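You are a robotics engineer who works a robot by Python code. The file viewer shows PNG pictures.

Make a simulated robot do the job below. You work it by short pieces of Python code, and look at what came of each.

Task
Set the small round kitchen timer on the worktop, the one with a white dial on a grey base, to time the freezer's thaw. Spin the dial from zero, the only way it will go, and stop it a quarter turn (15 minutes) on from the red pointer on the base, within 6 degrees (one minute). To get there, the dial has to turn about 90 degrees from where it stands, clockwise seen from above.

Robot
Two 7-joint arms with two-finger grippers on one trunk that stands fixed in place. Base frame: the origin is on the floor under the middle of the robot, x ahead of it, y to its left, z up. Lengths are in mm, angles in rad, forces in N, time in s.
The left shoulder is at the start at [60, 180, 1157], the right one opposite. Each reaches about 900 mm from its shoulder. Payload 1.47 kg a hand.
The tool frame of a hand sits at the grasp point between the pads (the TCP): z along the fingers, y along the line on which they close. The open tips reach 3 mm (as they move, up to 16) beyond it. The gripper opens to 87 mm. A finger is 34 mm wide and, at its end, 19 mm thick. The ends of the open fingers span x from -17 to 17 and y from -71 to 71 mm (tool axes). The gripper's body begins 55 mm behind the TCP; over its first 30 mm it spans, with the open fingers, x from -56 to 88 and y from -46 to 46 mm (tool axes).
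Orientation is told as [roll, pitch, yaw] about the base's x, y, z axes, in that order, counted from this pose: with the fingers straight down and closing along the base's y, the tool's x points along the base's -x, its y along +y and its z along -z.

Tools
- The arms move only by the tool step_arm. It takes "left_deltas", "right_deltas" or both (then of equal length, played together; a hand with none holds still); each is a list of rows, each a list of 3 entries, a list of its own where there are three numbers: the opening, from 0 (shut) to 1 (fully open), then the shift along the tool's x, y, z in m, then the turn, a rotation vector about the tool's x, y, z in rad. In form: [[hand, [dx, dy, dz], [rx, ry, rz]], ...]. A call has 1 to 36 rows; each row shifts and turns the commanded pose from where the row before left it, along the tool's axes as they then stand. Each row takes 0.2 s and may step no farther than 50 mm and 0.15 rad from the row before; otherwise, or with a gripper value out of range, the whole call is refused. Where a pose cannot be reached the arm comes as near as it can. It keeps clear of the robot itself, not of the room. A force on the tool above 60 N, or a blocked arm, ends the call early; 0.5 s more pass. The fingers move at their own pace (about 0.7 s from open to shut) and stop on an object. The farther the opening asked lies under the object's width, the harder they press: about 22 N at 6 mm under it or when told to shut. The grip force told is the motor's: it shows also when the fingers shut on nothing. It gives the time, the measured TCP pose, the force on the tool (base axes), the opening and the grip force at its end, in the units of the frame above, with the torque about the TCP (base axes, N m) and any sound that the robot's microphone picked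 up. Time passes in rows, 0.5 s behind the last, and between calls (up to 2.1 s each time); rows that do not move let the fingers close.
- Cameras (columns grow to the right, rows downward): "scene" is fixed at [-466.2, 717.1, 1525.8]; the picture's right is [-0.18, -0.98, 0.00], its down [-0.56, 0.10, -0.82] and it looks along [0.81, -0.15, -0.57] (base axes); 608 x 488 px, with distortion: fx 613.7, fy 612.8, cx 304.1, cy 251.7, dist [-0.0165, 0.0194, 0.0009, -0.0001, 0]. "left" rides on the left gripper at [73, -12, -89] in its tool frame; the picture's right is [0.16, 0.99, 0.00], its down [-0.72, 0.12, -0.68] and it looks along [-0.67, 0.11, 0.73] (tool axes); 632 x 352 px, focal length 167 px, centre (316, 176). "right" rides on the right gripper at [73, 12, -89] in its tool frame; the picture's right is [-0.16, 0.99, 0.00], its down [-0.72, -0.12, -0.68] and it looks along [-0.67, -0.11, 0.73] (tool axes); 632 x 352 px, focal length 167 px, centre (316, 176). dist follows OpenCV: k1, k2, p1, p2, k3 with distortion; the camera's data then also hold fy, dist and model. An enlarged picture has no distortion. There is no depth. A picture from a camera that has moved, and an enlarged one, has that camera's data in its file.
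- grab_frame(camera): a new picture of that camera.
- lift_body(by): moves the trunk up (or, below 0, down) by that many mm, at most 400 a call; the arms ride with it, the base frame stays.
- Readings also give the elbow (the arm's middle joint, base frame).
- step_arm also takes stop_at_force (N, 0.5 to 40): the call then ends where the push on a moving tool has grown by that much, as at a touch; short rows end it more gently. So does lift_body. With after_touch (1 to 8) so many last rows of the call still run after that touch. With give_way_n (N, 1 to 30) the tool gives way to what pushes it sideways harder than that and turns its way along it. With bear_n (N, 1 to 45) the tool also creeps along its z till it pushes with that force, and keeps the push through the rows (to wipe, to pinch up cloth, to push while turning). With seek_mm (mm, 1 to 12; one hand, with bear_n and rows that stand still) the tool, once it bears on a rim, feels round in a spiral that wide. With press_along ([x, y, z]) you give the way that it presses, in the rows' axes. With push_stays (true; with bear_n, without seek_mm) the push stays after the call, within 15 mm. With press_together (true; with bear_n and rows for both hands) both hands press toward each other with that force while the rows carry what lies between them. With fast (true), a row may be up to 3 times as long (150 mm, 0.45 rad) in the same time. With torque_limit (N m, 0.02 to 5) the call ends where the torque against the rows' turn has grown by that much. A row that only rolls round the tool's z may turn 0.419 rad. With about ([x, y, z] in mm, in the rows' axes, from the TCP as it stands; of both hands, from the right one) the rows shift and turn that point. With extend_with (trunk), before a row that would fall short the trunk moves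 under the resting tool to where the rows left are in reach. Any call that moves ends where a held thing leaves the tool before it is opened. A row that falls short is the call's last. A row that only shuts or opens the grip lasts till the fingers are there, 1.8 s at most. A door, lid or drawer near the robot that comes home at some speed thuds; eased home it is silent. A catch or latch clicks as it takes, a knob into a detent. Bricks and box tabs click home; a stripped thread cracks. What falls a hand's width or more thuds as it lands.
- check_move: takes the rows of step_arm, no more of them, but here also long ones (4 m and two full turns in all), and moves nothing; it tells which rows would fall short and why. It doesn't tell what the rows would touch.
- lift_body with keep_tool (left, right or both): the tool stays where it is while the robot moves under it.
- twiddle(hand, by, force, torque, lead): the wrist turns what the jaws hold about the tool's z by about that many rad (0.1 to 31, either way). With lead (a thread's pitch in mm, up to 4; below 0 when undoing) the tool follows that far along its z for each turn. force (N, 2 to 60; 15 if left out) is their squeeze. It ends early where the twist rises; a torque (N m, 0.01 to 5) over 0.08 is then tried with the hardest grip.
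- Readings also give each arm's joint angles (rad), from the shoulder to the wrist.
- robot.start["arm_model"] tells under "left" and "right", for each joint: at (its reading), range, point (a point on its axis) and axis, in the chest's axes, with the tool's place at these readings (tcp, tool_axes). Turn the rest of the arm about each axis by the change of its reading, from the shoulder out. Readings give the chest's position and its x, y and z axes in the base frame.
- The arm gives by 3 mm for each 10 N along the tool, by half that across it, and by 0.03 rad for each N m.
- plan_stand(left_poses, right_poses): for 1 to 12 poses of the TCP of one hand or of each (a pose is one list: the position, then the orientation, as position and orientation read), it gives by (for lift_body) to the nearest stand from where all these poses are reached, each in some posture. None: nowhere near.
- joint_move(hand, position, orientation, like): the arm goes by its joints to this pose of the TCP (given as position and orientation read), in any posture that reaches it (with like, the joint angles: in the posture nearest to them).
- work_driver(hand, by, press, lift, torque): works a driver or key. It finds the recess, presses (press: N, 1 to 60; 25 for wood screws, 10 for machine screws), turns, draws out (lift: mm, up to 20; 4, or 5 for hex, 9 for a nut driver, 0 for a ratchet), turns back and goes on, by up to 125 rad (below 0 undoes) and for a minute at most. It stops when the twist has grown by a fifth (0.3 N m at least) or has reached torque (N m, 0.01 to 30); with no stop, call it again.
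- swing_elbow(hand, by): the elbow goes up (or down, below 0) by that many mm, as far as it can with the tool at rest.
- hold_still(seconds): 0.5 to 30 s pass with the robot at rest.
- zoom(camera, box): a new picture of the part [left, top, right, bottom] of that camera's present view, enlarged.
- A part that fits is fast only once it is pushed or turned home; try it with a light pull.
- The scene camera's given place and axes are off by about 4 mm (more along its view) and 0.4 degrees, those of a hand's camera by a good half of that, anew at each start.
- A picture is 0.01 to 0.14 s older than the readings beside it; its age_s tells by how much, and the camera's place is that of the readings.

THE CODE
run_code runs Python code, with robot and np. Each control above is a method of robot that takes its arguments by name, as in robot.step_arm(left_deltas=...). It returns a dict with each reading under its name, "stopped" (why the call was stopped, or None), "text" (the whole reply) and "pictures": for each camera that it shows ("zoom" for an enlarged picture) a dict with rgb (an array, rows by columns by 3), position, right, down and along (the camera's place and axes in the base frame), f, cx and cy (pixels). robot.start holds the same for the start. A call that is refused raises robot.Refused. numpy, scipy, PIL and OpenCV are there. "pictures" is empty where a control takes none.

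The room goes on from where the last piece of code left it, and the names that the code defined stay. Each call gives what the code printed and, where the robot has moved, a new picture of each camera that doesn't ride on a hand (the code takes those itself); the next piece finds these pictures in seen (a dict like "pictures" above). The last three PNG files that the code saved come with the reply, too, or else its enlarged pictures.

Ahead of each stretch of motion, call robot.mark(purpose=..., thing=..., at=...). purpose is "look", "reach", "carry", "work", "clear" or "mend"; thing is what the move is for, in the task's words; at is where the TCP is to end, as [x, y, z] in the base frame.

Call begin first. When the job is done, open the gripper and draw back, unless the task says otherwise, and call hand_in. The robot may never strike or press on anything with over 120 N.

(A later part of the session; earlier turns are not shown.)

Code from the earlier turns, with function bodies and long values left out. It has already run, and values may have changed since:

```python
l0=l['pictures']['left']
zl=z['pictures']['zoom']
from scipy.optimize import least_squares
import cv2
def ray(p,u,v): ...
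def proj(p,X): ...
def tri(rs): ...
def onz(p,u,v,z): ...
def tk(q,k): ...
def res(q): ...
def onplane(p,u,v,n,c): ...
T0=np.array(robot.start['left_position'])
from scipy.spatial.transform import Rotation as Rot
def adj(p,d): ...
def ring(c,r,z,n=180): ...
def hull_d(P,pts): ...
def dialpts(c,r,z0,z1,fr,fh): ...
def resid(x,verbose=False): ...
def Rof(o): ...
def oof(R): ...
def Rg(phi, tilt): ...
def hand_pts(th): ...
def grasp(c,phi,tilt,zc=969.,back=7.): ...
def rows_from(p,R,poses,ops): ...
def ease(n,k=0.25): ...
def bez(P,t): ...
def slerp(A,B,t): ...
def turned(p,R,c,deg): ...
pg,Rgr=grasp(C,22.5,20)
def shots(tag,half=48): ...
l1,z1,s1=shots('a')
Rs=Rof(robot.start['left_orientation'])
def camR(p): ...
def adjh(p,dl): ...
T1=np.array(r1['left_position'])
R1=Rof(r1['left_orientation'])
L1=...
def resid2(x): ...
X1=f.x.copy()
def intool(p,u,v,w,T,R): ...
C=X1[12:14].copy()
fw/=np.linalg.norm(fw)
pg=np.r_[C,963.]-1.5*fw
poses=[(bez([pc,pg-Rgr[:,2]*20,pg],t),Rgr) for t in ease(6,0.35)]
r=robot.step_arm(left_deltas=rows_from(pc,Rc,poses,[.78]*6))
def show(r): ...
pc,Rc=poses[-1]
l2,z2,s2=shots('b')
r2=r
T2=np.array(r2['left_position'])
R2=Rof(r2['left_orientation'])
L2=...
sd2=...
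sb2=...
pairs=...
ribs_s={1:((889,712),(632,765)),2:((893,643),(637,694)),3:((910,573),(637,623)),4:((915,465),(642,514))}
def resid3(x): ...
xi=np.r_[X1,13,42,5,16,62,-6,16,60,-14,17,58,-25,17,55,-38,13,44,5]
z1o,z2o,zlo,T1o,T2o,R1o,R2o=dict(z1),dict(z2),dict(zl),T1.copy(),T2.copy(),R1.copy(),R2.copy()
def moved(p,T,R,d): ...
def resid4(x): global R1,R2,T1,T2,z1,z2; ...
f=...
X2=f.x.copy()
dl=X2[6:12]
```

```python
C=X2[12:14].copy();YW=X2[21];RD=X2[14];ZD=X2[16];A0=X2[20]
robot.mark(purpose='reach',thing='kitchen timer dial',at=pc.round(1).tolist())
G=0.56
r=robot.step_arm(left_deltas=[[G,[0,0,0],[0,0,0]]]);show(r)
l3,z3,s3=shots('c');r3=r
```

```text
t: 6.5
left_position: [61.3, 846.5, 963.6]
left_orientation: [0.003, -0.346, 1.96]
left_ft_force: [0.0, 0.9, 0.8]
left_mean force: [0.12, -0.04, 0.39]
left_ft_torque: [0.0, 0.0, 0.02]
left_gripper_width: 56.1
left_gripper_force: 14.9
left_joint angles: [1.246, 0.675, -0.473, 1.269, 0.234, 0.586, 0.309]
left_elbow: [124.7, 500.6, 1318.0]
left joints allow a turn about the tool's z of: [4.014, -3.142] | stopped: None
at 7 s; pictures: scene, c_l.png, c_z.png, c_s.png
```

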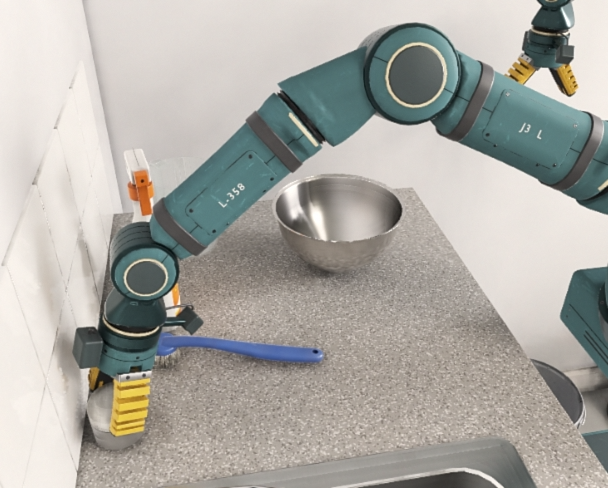

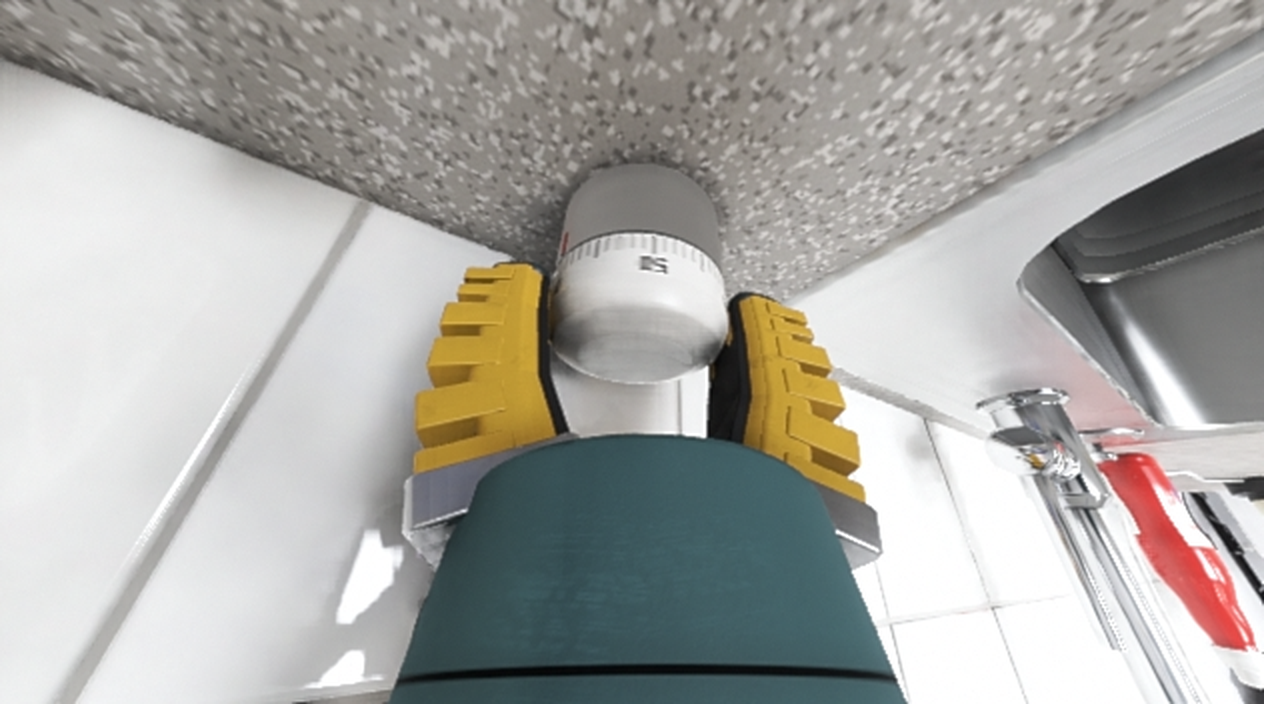

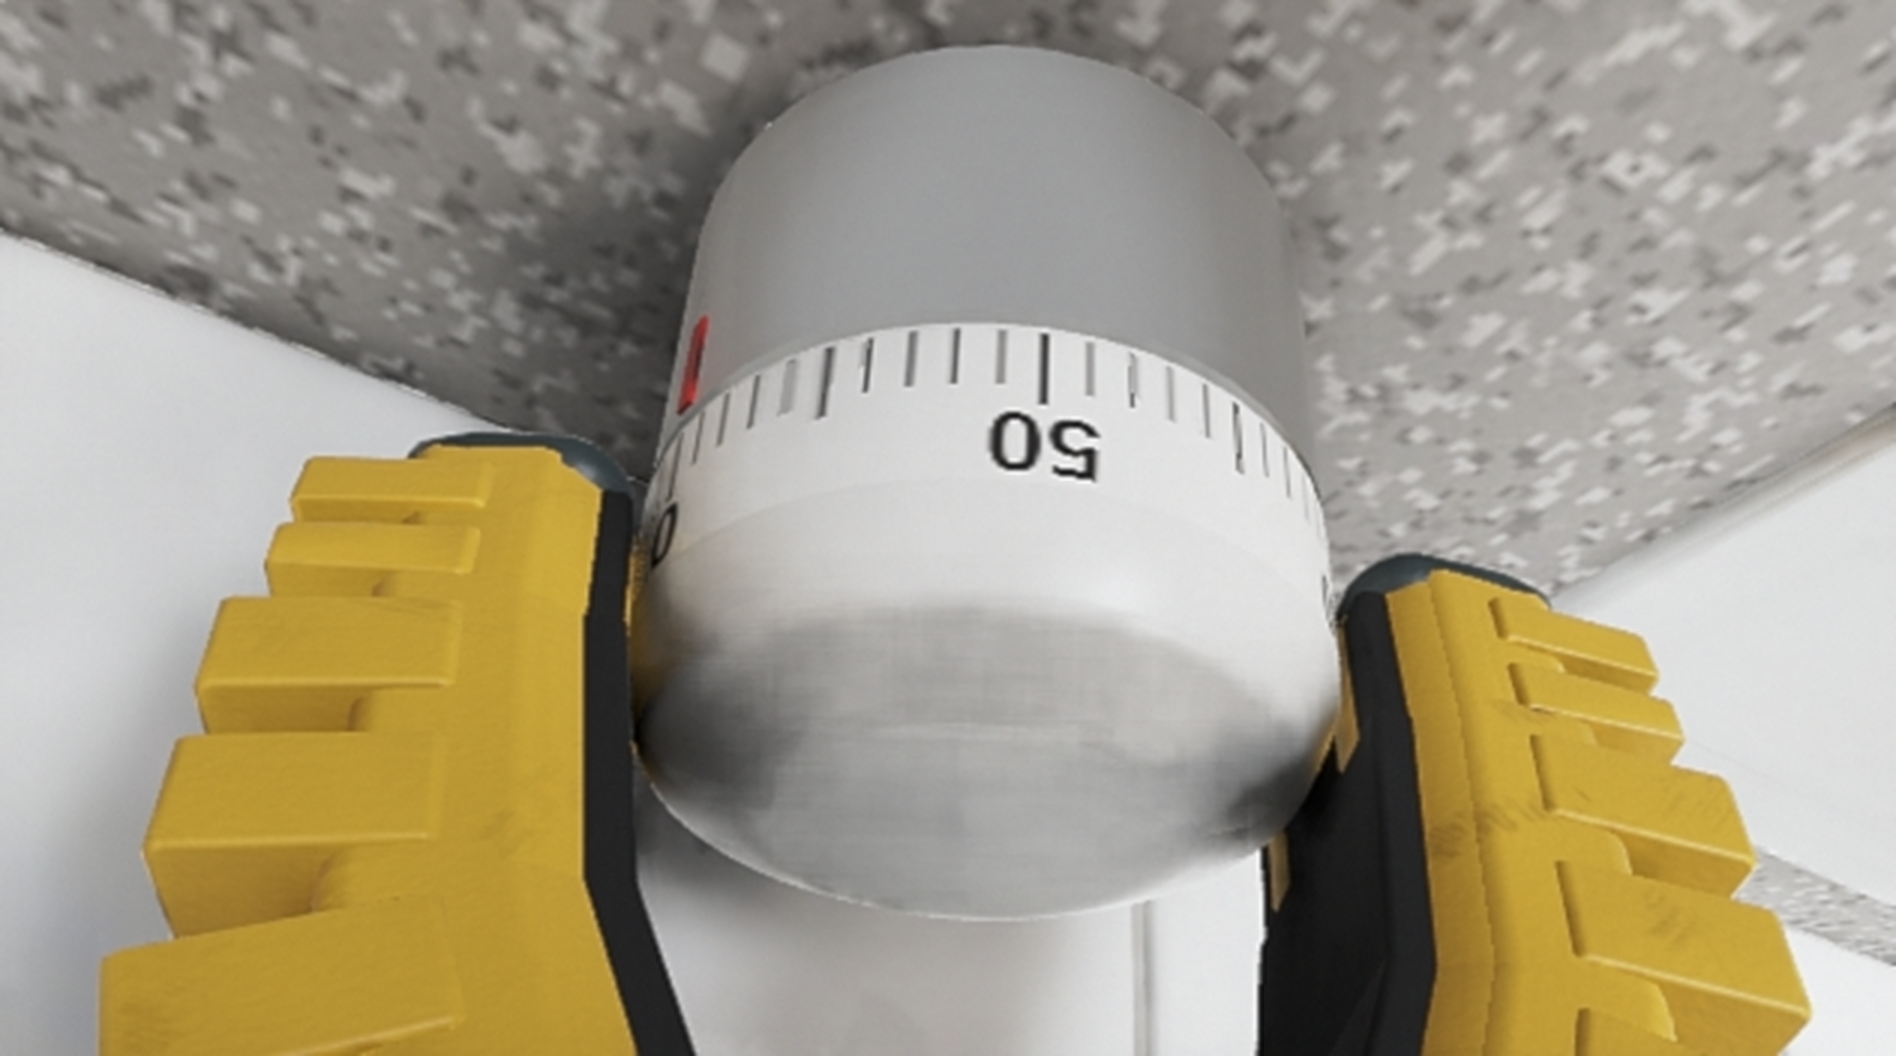

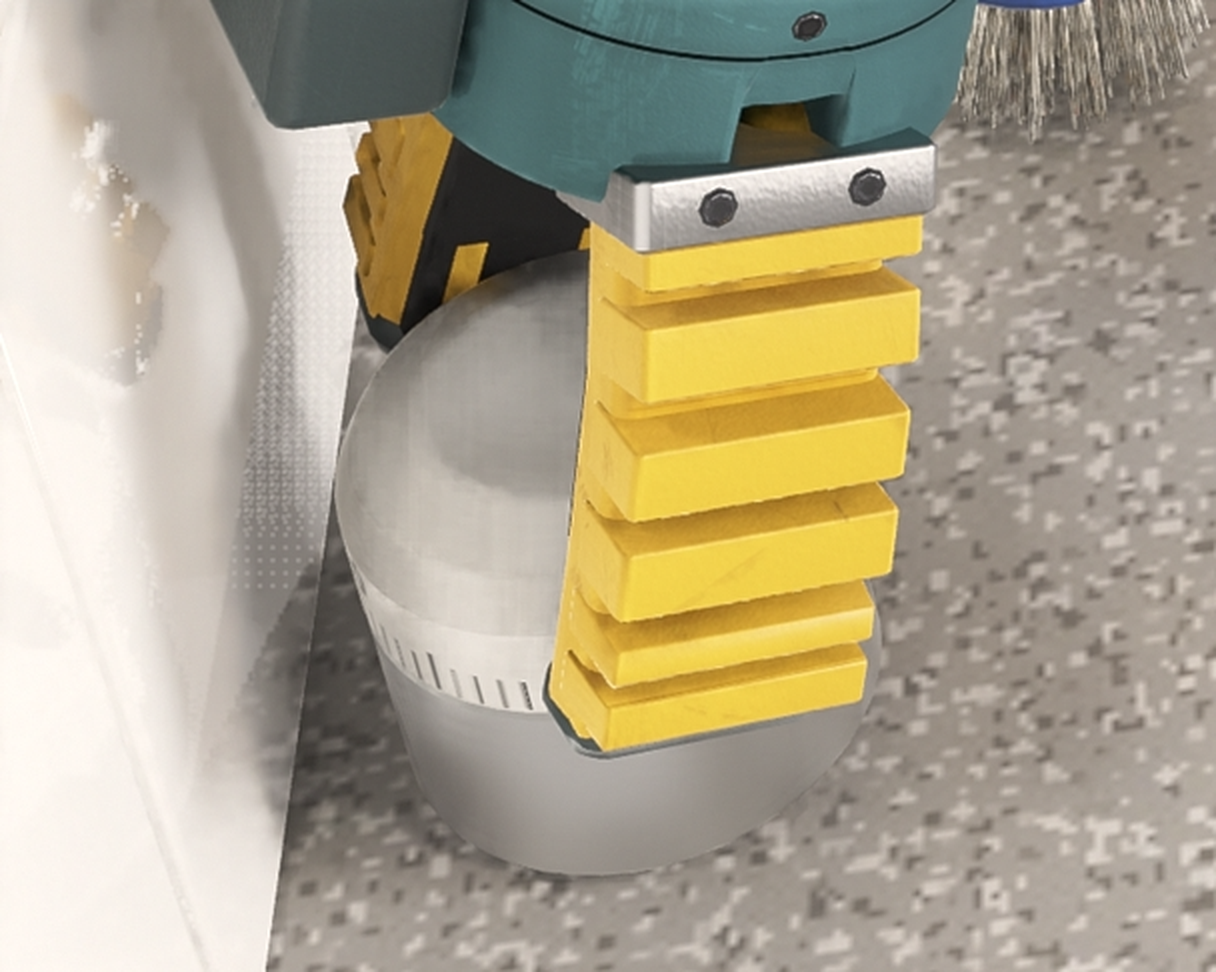

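```python
def stroke(deg,n=8,bear=8,lead=2):
    global pc,Rc
    poses=[(pc,Rc)]*lead+[turned(pc,Rc,C+[.3,0],-deg*t) for t in ease(n)]
    rows=rows_from(pc,Rc,poses,[G]*len(poses))
    robot.mark(purpose='work',thing='kitchen timer dial',at=poses[-1][0].round(1).tolist())
    r=robot.step_arm(left_deltas=rows,bear_n=bear,press_along=(Rc.T@[0,0,-1.]).tolist())
    pc,Rc=poses[-1];show(r);print(pc,oof(Rc));return r
r4=stroke(45)
l4,z4,s4=shots('d')
```

```text
t: 9.0
left_position: [59.2, 848.9, 962.2]
left_orientation: [0.001, -0.354, 1.178]
left_ft_force: [1.7, 0.8, 7.1]
left_ft_torque: [-0.05, 0.03, 0.0]
left_gripper_width: 56.8
left_gripper_force: 22.0
left_joint angles: [1.632, 0.635, 0.026, 1.272, 0.264, 0.578, -0.635]
left_elbow: [45.9, 505.5, 1326.7]
left joints allow a turn about the tool's z of: [3.142, -4.014] | stopped: None
[ 60.83  847.361 963.   ] [ 0.    -0.349  1.178]
at 9 s; pictures: scene, d_l.png, d_z.png, d_s.png
```

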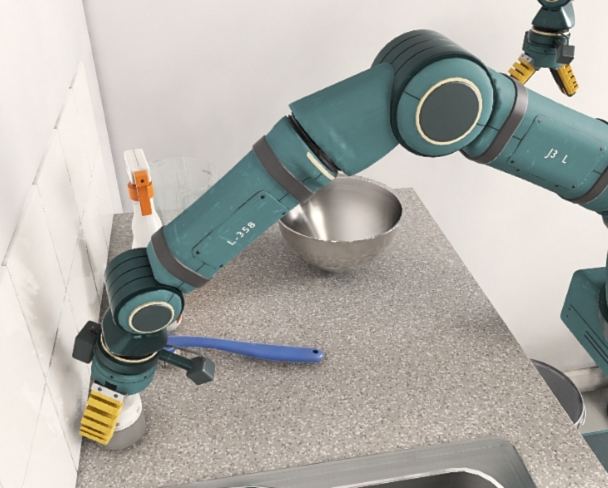

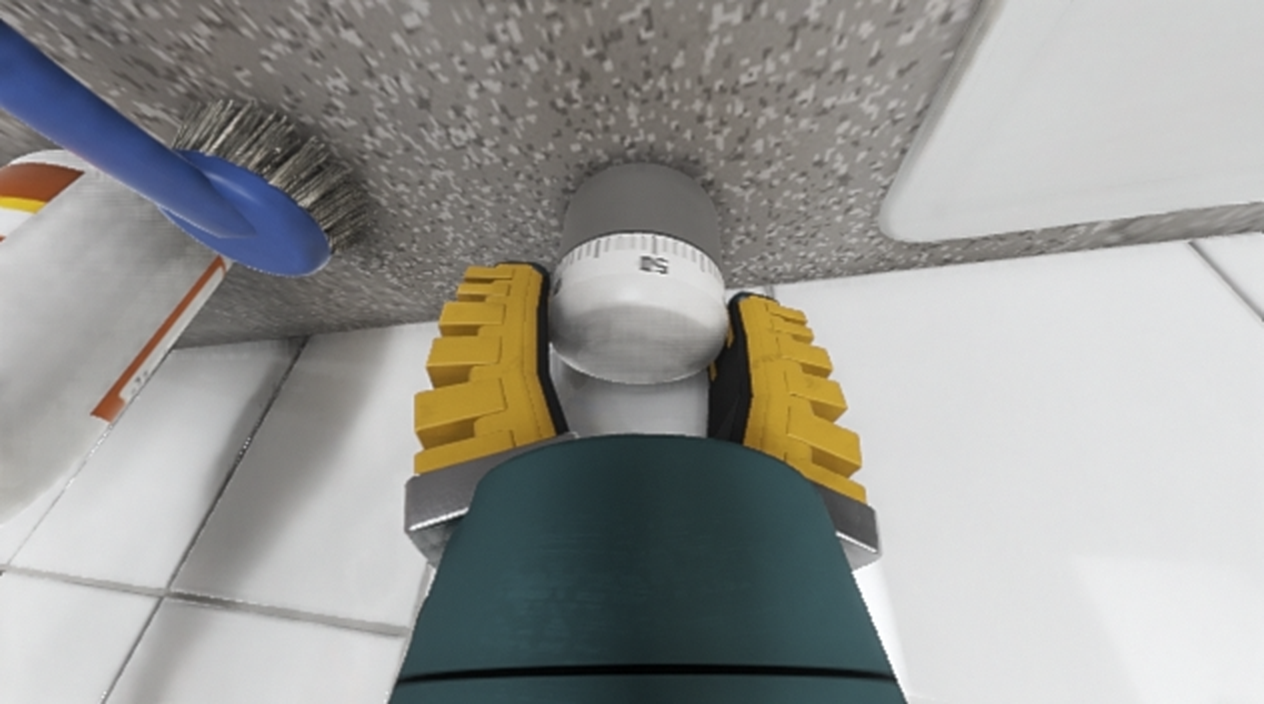

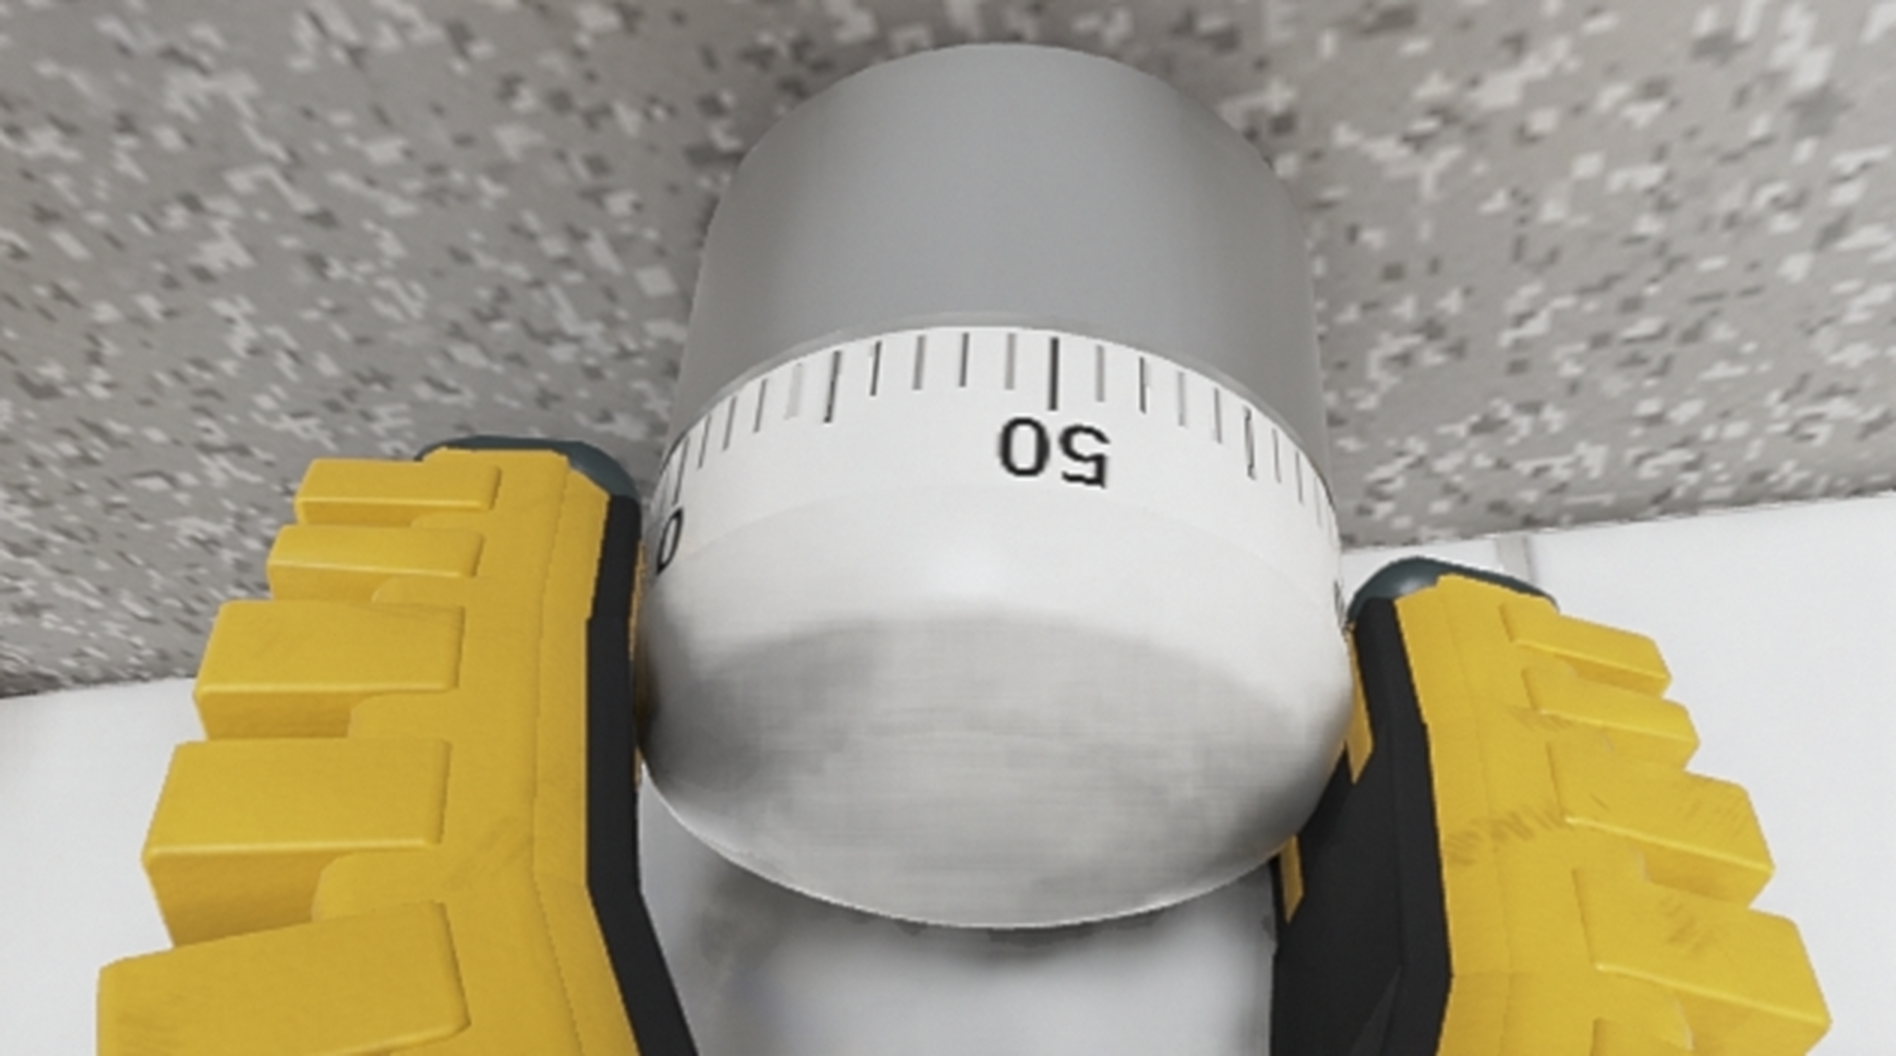

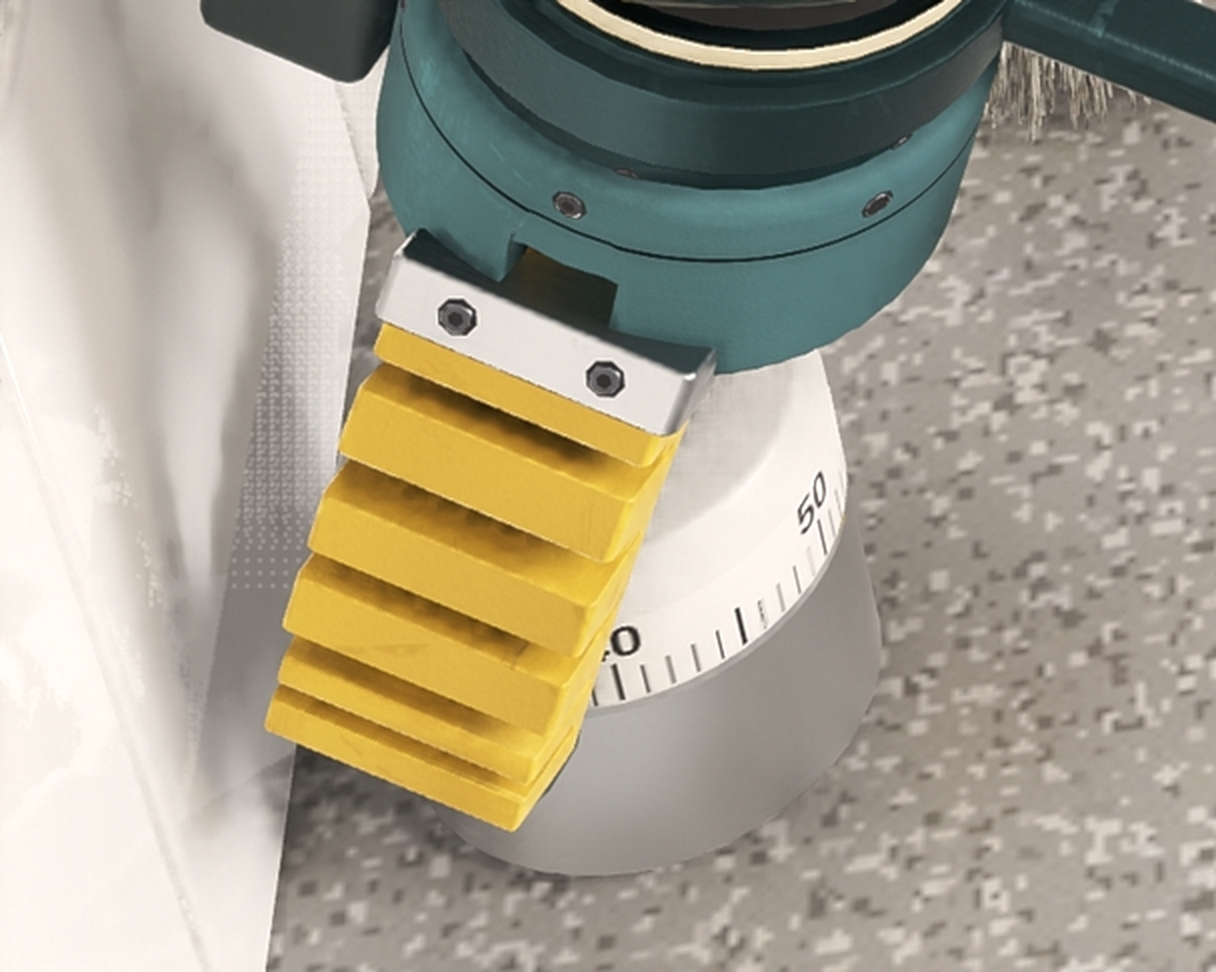

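```python
poses=[(pc,Rc)]+[turned(pc+[0,0,0.8*t],Rc,C+[.3,0],45*t) for t in ease(8)]
robot.mark(purpose='reach',thing='kitchen timer dial (second stroke, as the wall limits the swing)',at=poses[-1][0].round(1).tolist())
r5=robot.step_arm(left_deltas=rows_from(pc,Rc,poses,[.78]*len(poses)));show(r5)
pc,Rc=poses[-1];print(pc)
l5,z5,s5=shots('e')
```

```text
t: 12.2
left_position: [60.1, 848.3, 958.3]
left_orientation: [-0.001, -0.347, 1.959]
left_ft_force: [0.9, -0.2, 0.4]
left_ft_torque: [-0.01, 0.02, 0.01]
left_gripper_width: 69.3
left_gripper_force: 3.2
left_joint angles: [1.248, 0.682, -0.473, 1.269, 0.243, 0.579, 0.304]
left_elbow: [123.8, 503.1, 1315.7]
left joints allow a turn about the tool's z of: [4.014, -3.142] | stopped: None
[ 61.98  847.639 963.8  ]
at 12 s; pictures: scene, e_l.png, e_z.png, e_s.png
```

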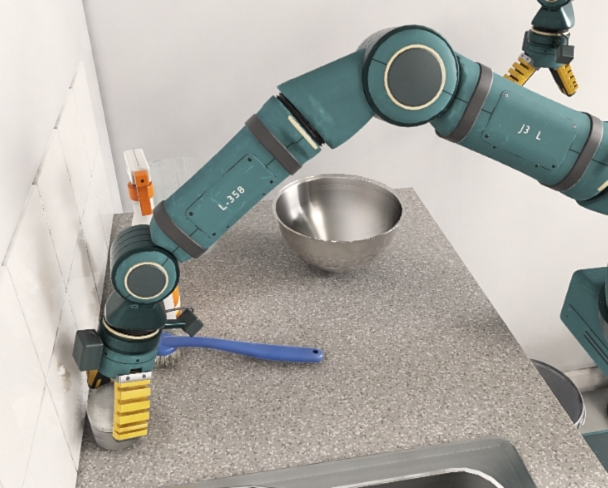

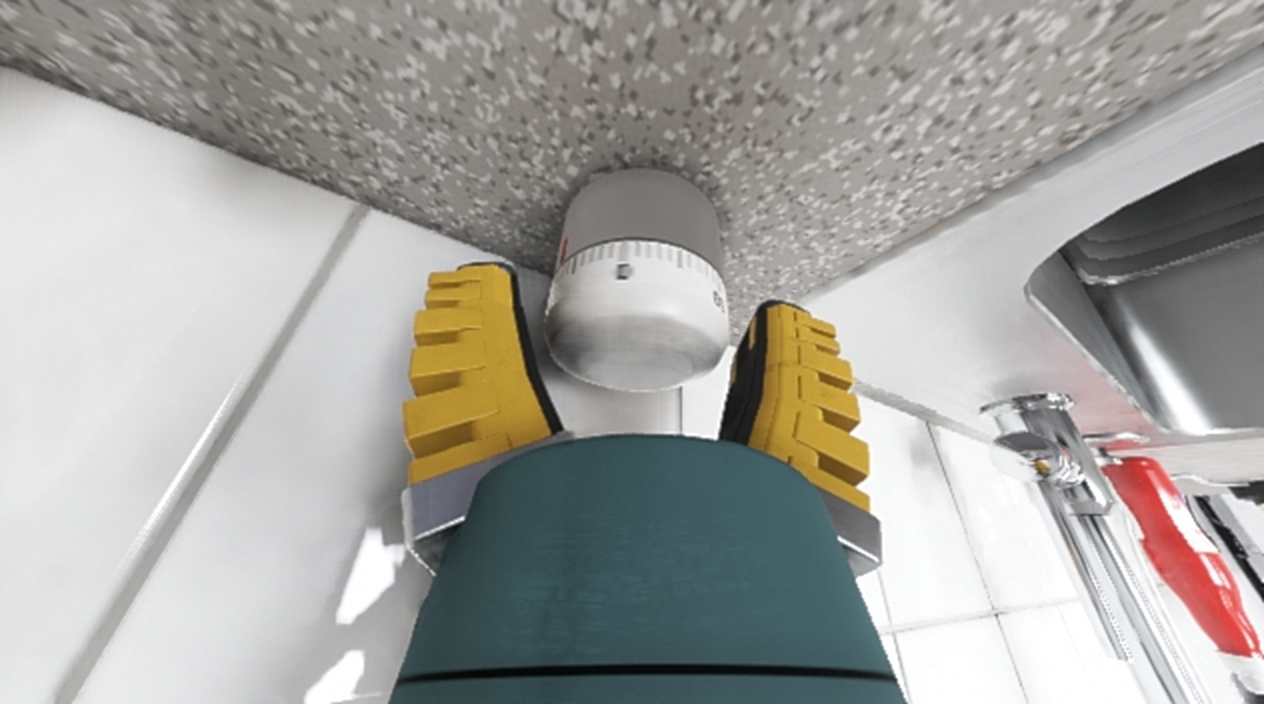

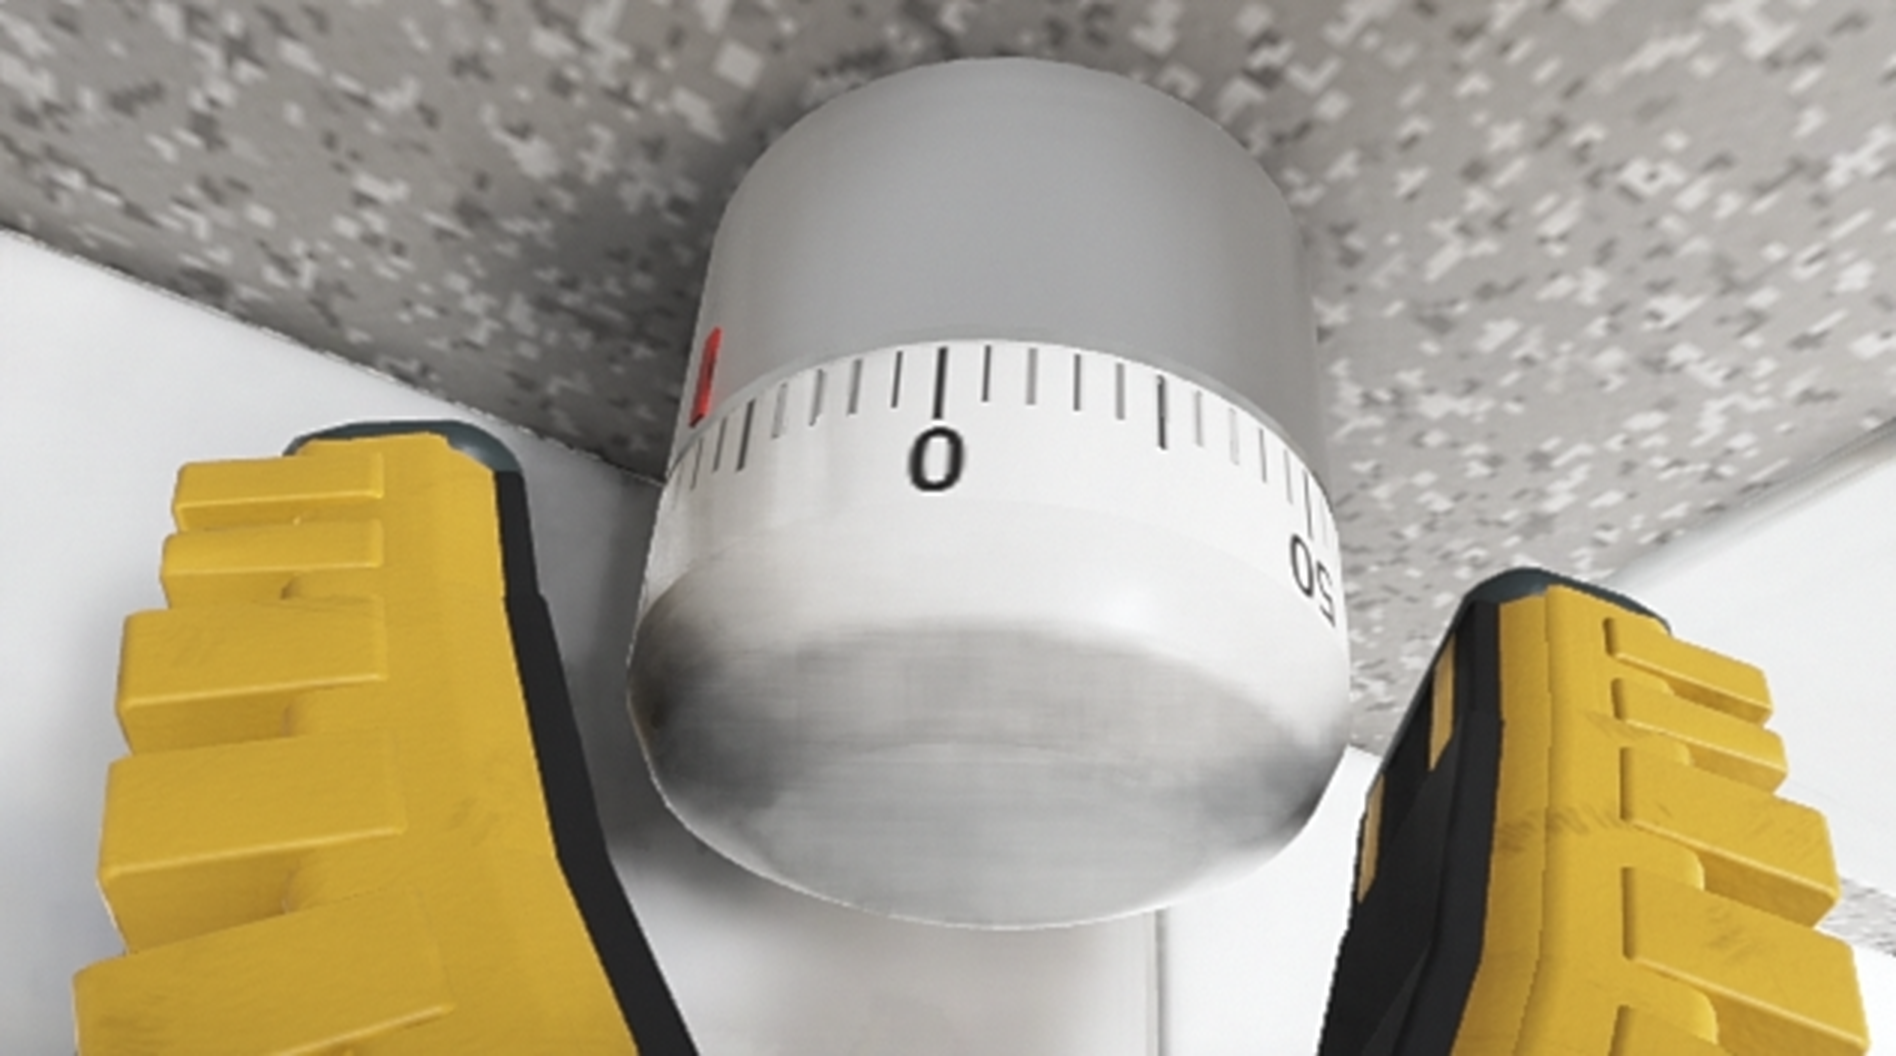

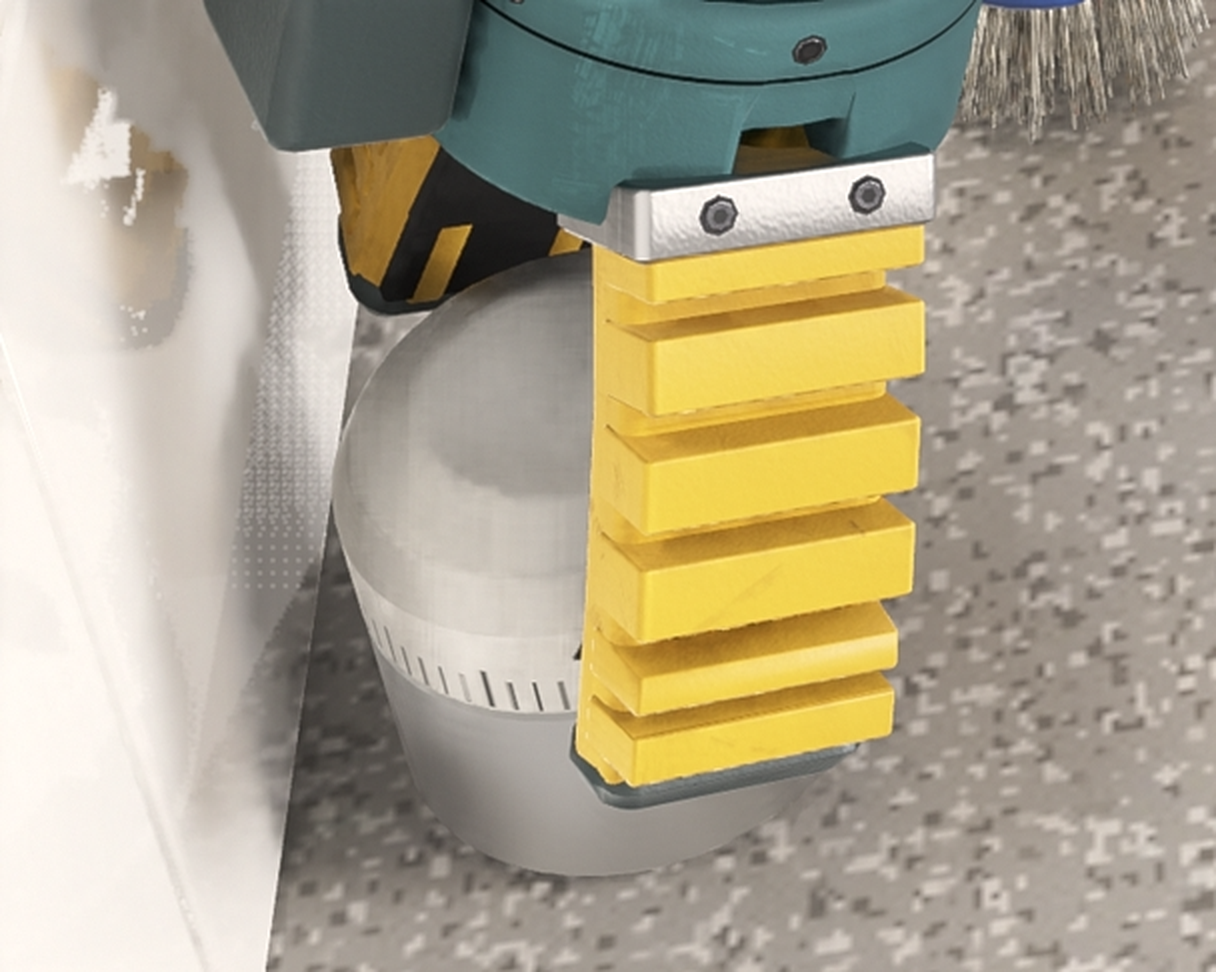

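```python
def reading(z,ticks,a_guess,sc=3):
    B=adjh(z,dl)
    def rs(q):return np.concatenate([proj(B,tk([q[0],q[1],q[2],RD,q[3]],k))[0]-np.array(ticks[k])/sc for k in ticks]+[(q[:3]-np.r_[C,ZD+.5])/1.5])
    f=least_squares(rs,[C[0],C[1],ZD,a_guess]);q=f.x
    a=z['rgb'].astype(int);m=(a[...,0]-a[...,1]>55)&(abs(a[...,1]-a[...,2])<25)
    n,lab,st,cen=cv2.connectedComponentsWithStats(m.astype('uint8'))
    e=proj(B,np.array([q[0]+RD*np.cos(A0),q[1]+RD*np.sin(A0),q[2]-6]))[0]
    i=1+np.argmin(np.linalg.norm(cen[1:]-e,axis=1)+1000*(st[1:,4]<8))
    o,d=ray(B,*(cen[i]+.5));oc=o[:2]-q[:2];A=d[:2]@d[:2];b=oc@d[:2];c=oc@oc-31.0**2
    X=o+d*(-b-np.sqrt(max(0,b*b-A*c)))/A
    ap=np.arctan2(X[1]-q[1],X[0]-q[0])
    print('centre',q[:3].round(1),'zero at',round(np.degrees(q[3]),1),'pointer at',round(np.degrees(ap),1),'set deg',round(np.degrees(ap-q[3]),1),'rms',np.sqrt(np.mean(f.fun**2)).round(2))
    return q,ap
reading(z1o,L1,A0);reading(z2o,L2,A0)
L5={0:(943,348),1:(899,352),2:(857,359),3:(820,370),5:(751,401),6:(723,420),7:(700,440),59:(987,346),58:(1033,349),57:(1077,355),56:(1120,364),55:(1160,377),54:(1198,392),52:(1262,430),51:(1287,452),50:(1307,476)}
_=reading(z5,L5,A0-.78)
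```

```text
centre [ 60.8 849.1 947.6] zero at -6.6 pointer at -5.1 set deg 1.5 rms 0.3
centre [ 59.8 848.5 947.9] zero at -6.6 pointer at -6.3 set deg 0.2 rms 0.29
centre [ 59.3 849.2 947.8] zero at -51.7 pointer at -7.5 set deg 44.1 rms 0.32
at 12 s; pictures: none, as the robot has not moved
```

```python
pc=pc.copy();pc[2]=959.3
up=pc+[-0.4,0.2,3.7]
robot.mark(purpose='reach',thing='kitchen timer dial',at=up.round(1).tolist())
r=robot.step_arm(left_deltas=rows_from(pc,Rc,[(up,Rc),(up,Rc)],[G,G]));show(r)
pc=up;C=C+[-0.4,0.3]
if r['stopped'] is None and r['left_gripper_width']<60:
    l6,z6,s6=shots('f')
    r7=stroke(46)
    l7,z7,s7=shots('g')
```

```text
t: 13.0
left_position: [61.1, 846.7, 963.0]
left_orientation: [-0.001, -0.347, 1.959]
left_ft_force: [-0.1, -0.7, -0.8]
left_ft_torque: [0.02, -0.02, 0.01]
left_gripper_width: 56.5
left_gripper_force: 15.3
left_joint angles: [1.246, 0.675, -0.475, 1.269, 0.241, 0.585, 0.304]
left_elbow: [124.8, 499.5, 1321.3]
left joints allow a turn about the tool's z of: [4.014, -3.142] | stopped: None
t: 15.4
left_position: [59.8, 848.6, 963.6]
left_orientation: [-0.003, -0.352, 1.163]
left_ft_force: [1.4, -0.8, 8.2]
left_ft_torque: [0.04, -0.05, -0.01]
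left_gripper_width: 57.5
left_gripper_force: 21.3
left_joint angles: [1.639, 0.639, 0.033, 1.264, 0.272, 0.592, -0.658]
left_elbow: [43.8, 506.2, 1327.0]
left joints allow a turn about the tool's z of: [3.142, -4.014] | stopped: None
[ 60.331 847.596 963.   ] [ 0.    -0.349  1.161]
at 15 s; pictures: scene, g_l.png, g_z.png, g_s.png
```

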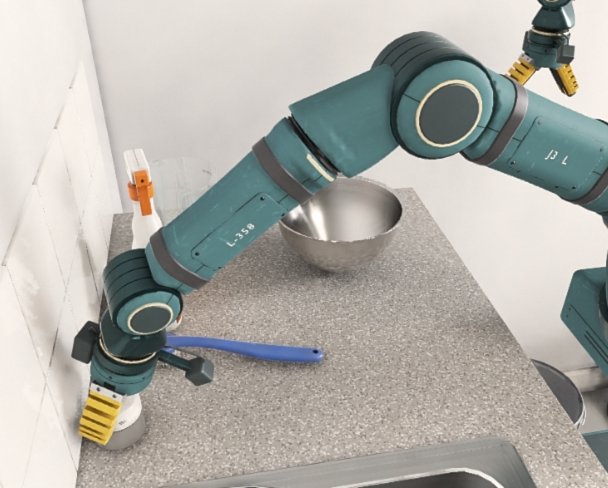

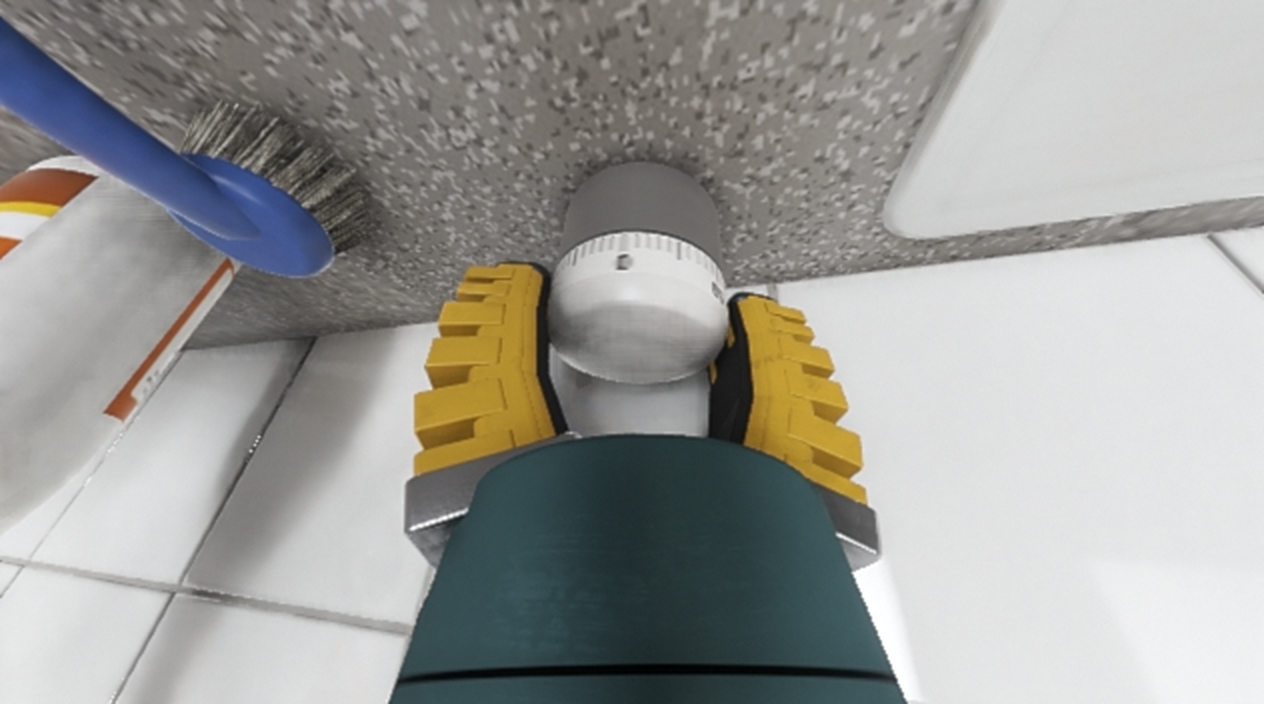

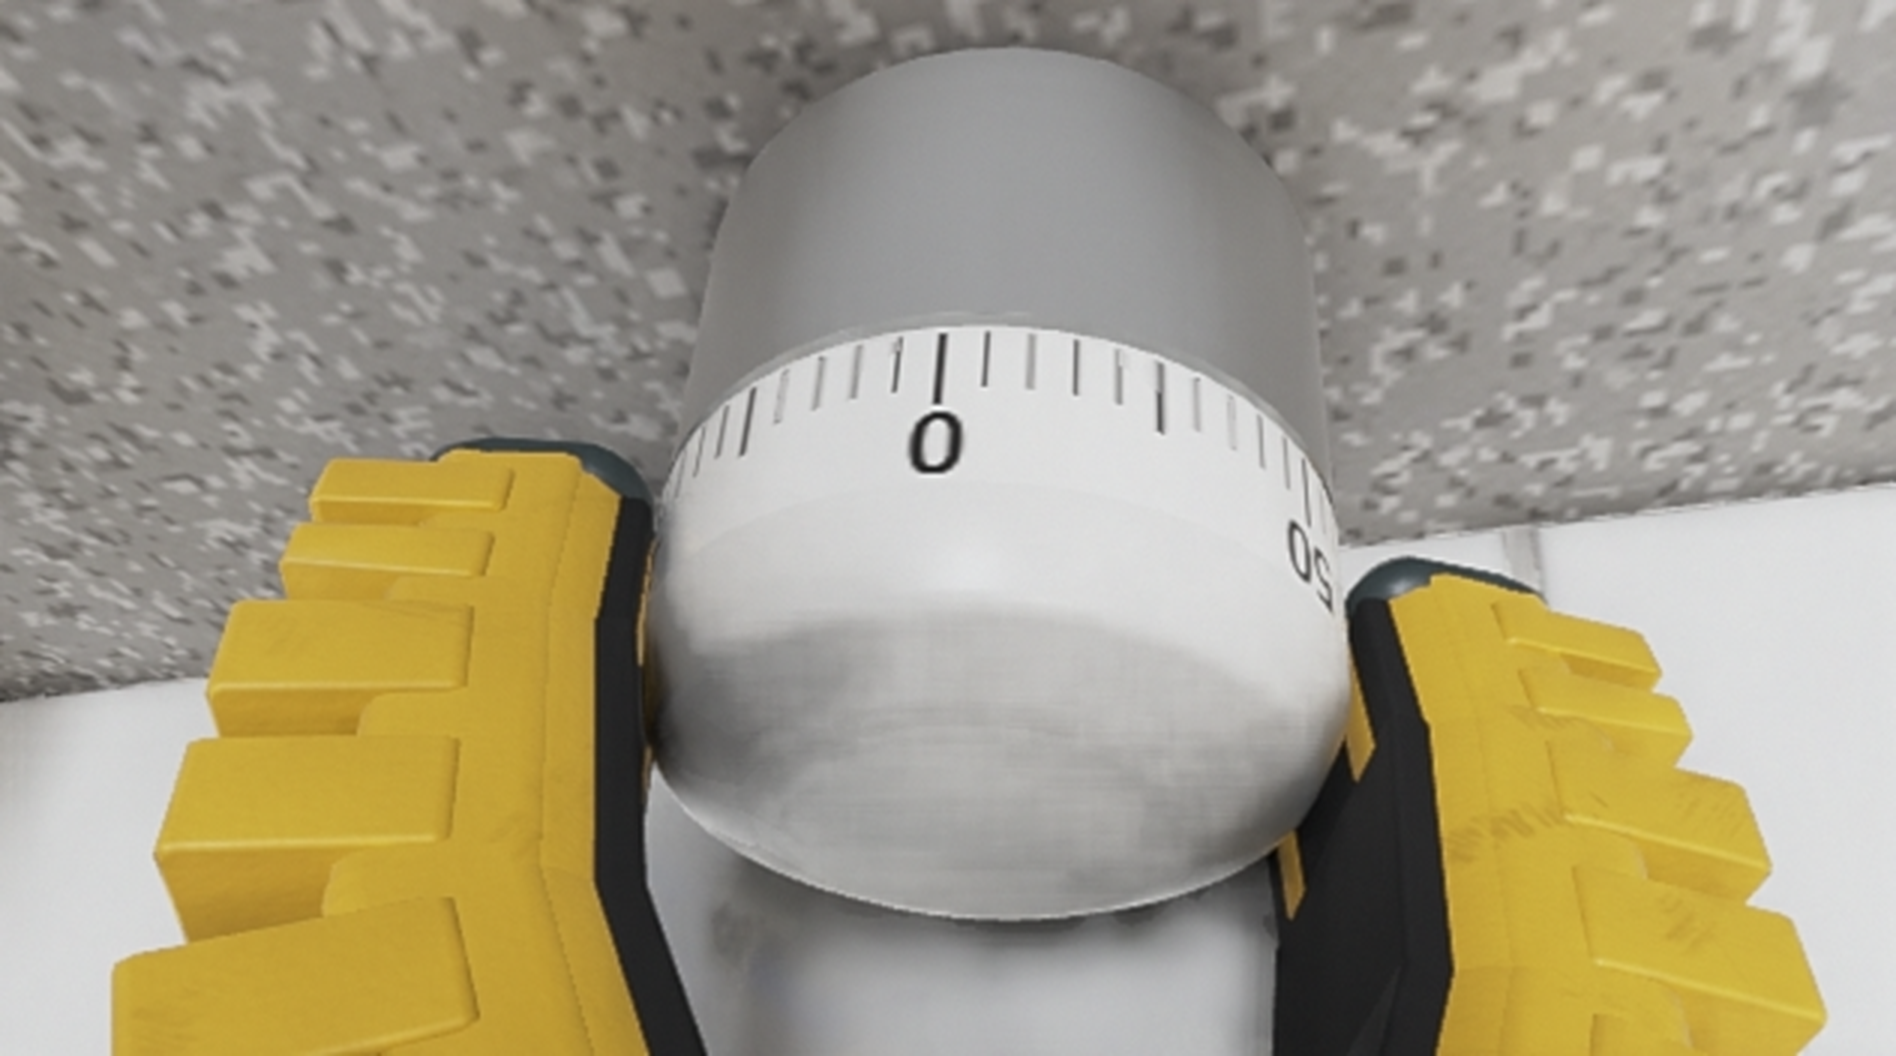

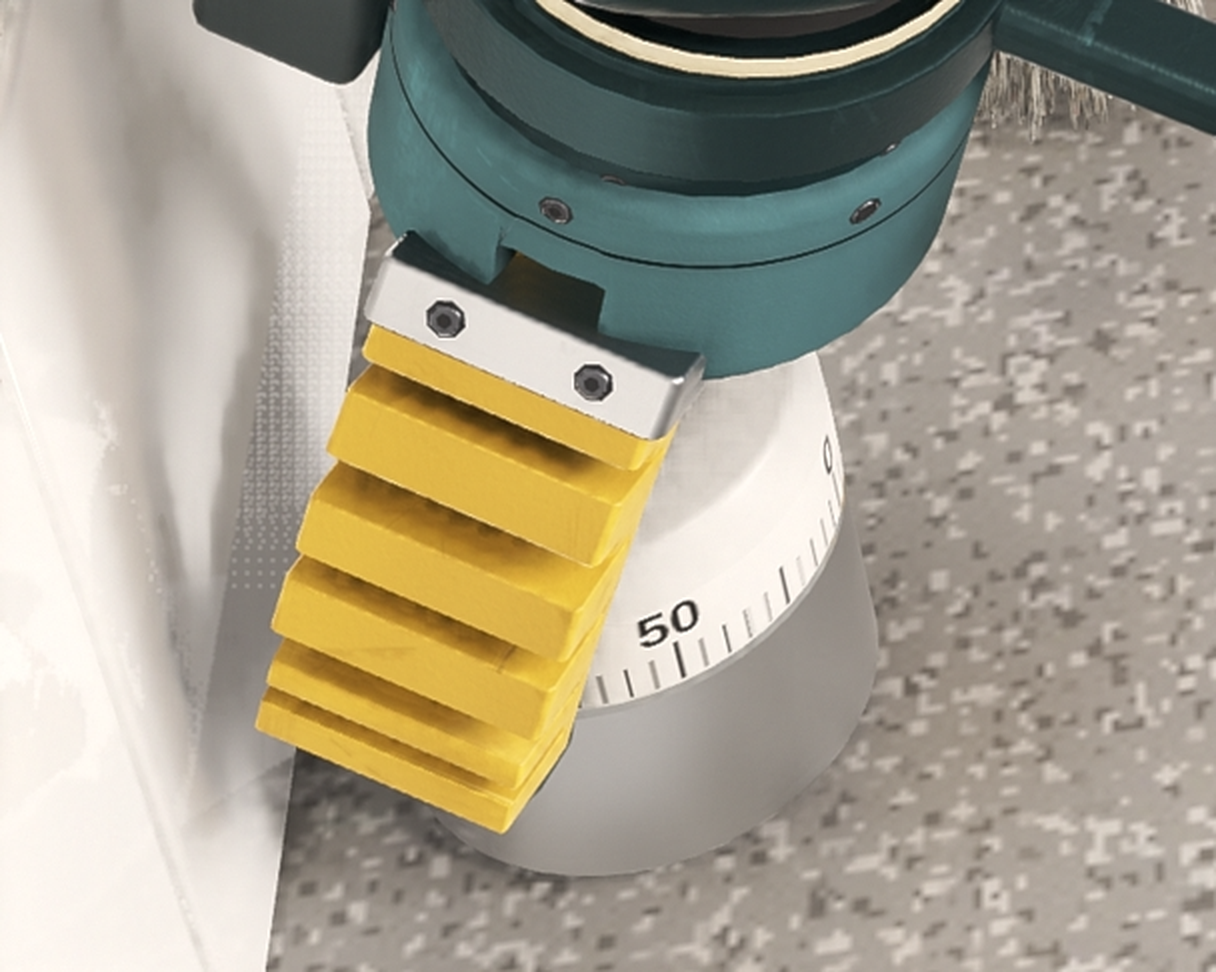

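```python
pc=pc.copy();pc[2]=959.5
pe=np.array([90.,785,1080]);Re=Rg(35,20)
ts=ease(11)
poses=[(pc,Rc)]+[(bez([pc,pc-Rc[:,2]*70,pe],t),slerp(Rc,Re,np.clip((t-.06)/.94,0,1))) for t in ts]
ops=[.78]+list(np.interp(ts,[0,.35,.8,1],[.78,.78,1,1]))
rows=rows_from(pc,Rc,poses,ops)
cl=[]
for (q,Q),o in zip(poses,ops):
    A=q+np.vstack(hand_pts(30 if o<.8 else 39))@Q.T
    cl.append((round(YW-A[:,1].max()),round(np.hypot(A[:,0]-222,A[:,1]-787).min())))
print(cl)
assert min(c[1] for c in cl)>35
robot.mark(purpose='clear',thing='kitchen timer',at=pe.tolist())
r8=robot.step_arm(left_deltas=rows);show(r8);pc,Rc=poses[-1]
l8,z8,s8=shots('h')
```

```text
[(6, 110), (7, 110), (11, 110), (18, 109), (28, 104), (38, 89), (42, 84), (47, 76), (54, 65), (57, 53), (58, 46), (59, 44)]
t: 18.5
left_position: [89.6, 787.3, 1078.7]
left_orientation: [0.003, -0.348, 2.184]
left_ft_force: [-0.8, -0.8, 0.1]
left_ft_torque: [0.02, -0.01, 0.0]
left_gripper_width: 87.0
left_gripper_force: 0.0
left_joint angles: [0.958, 0.391, -0.651, 1.484, -0.012, 0.717, 0.73]
left_elbow: [137.7, 431.9, 1411.8]
left joints allow a turn about the tool's z of: [4.189, -2.967] | stopped: None
at 18 s; pictures: scene, h_l.png, h_z.png, h_s.png
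```

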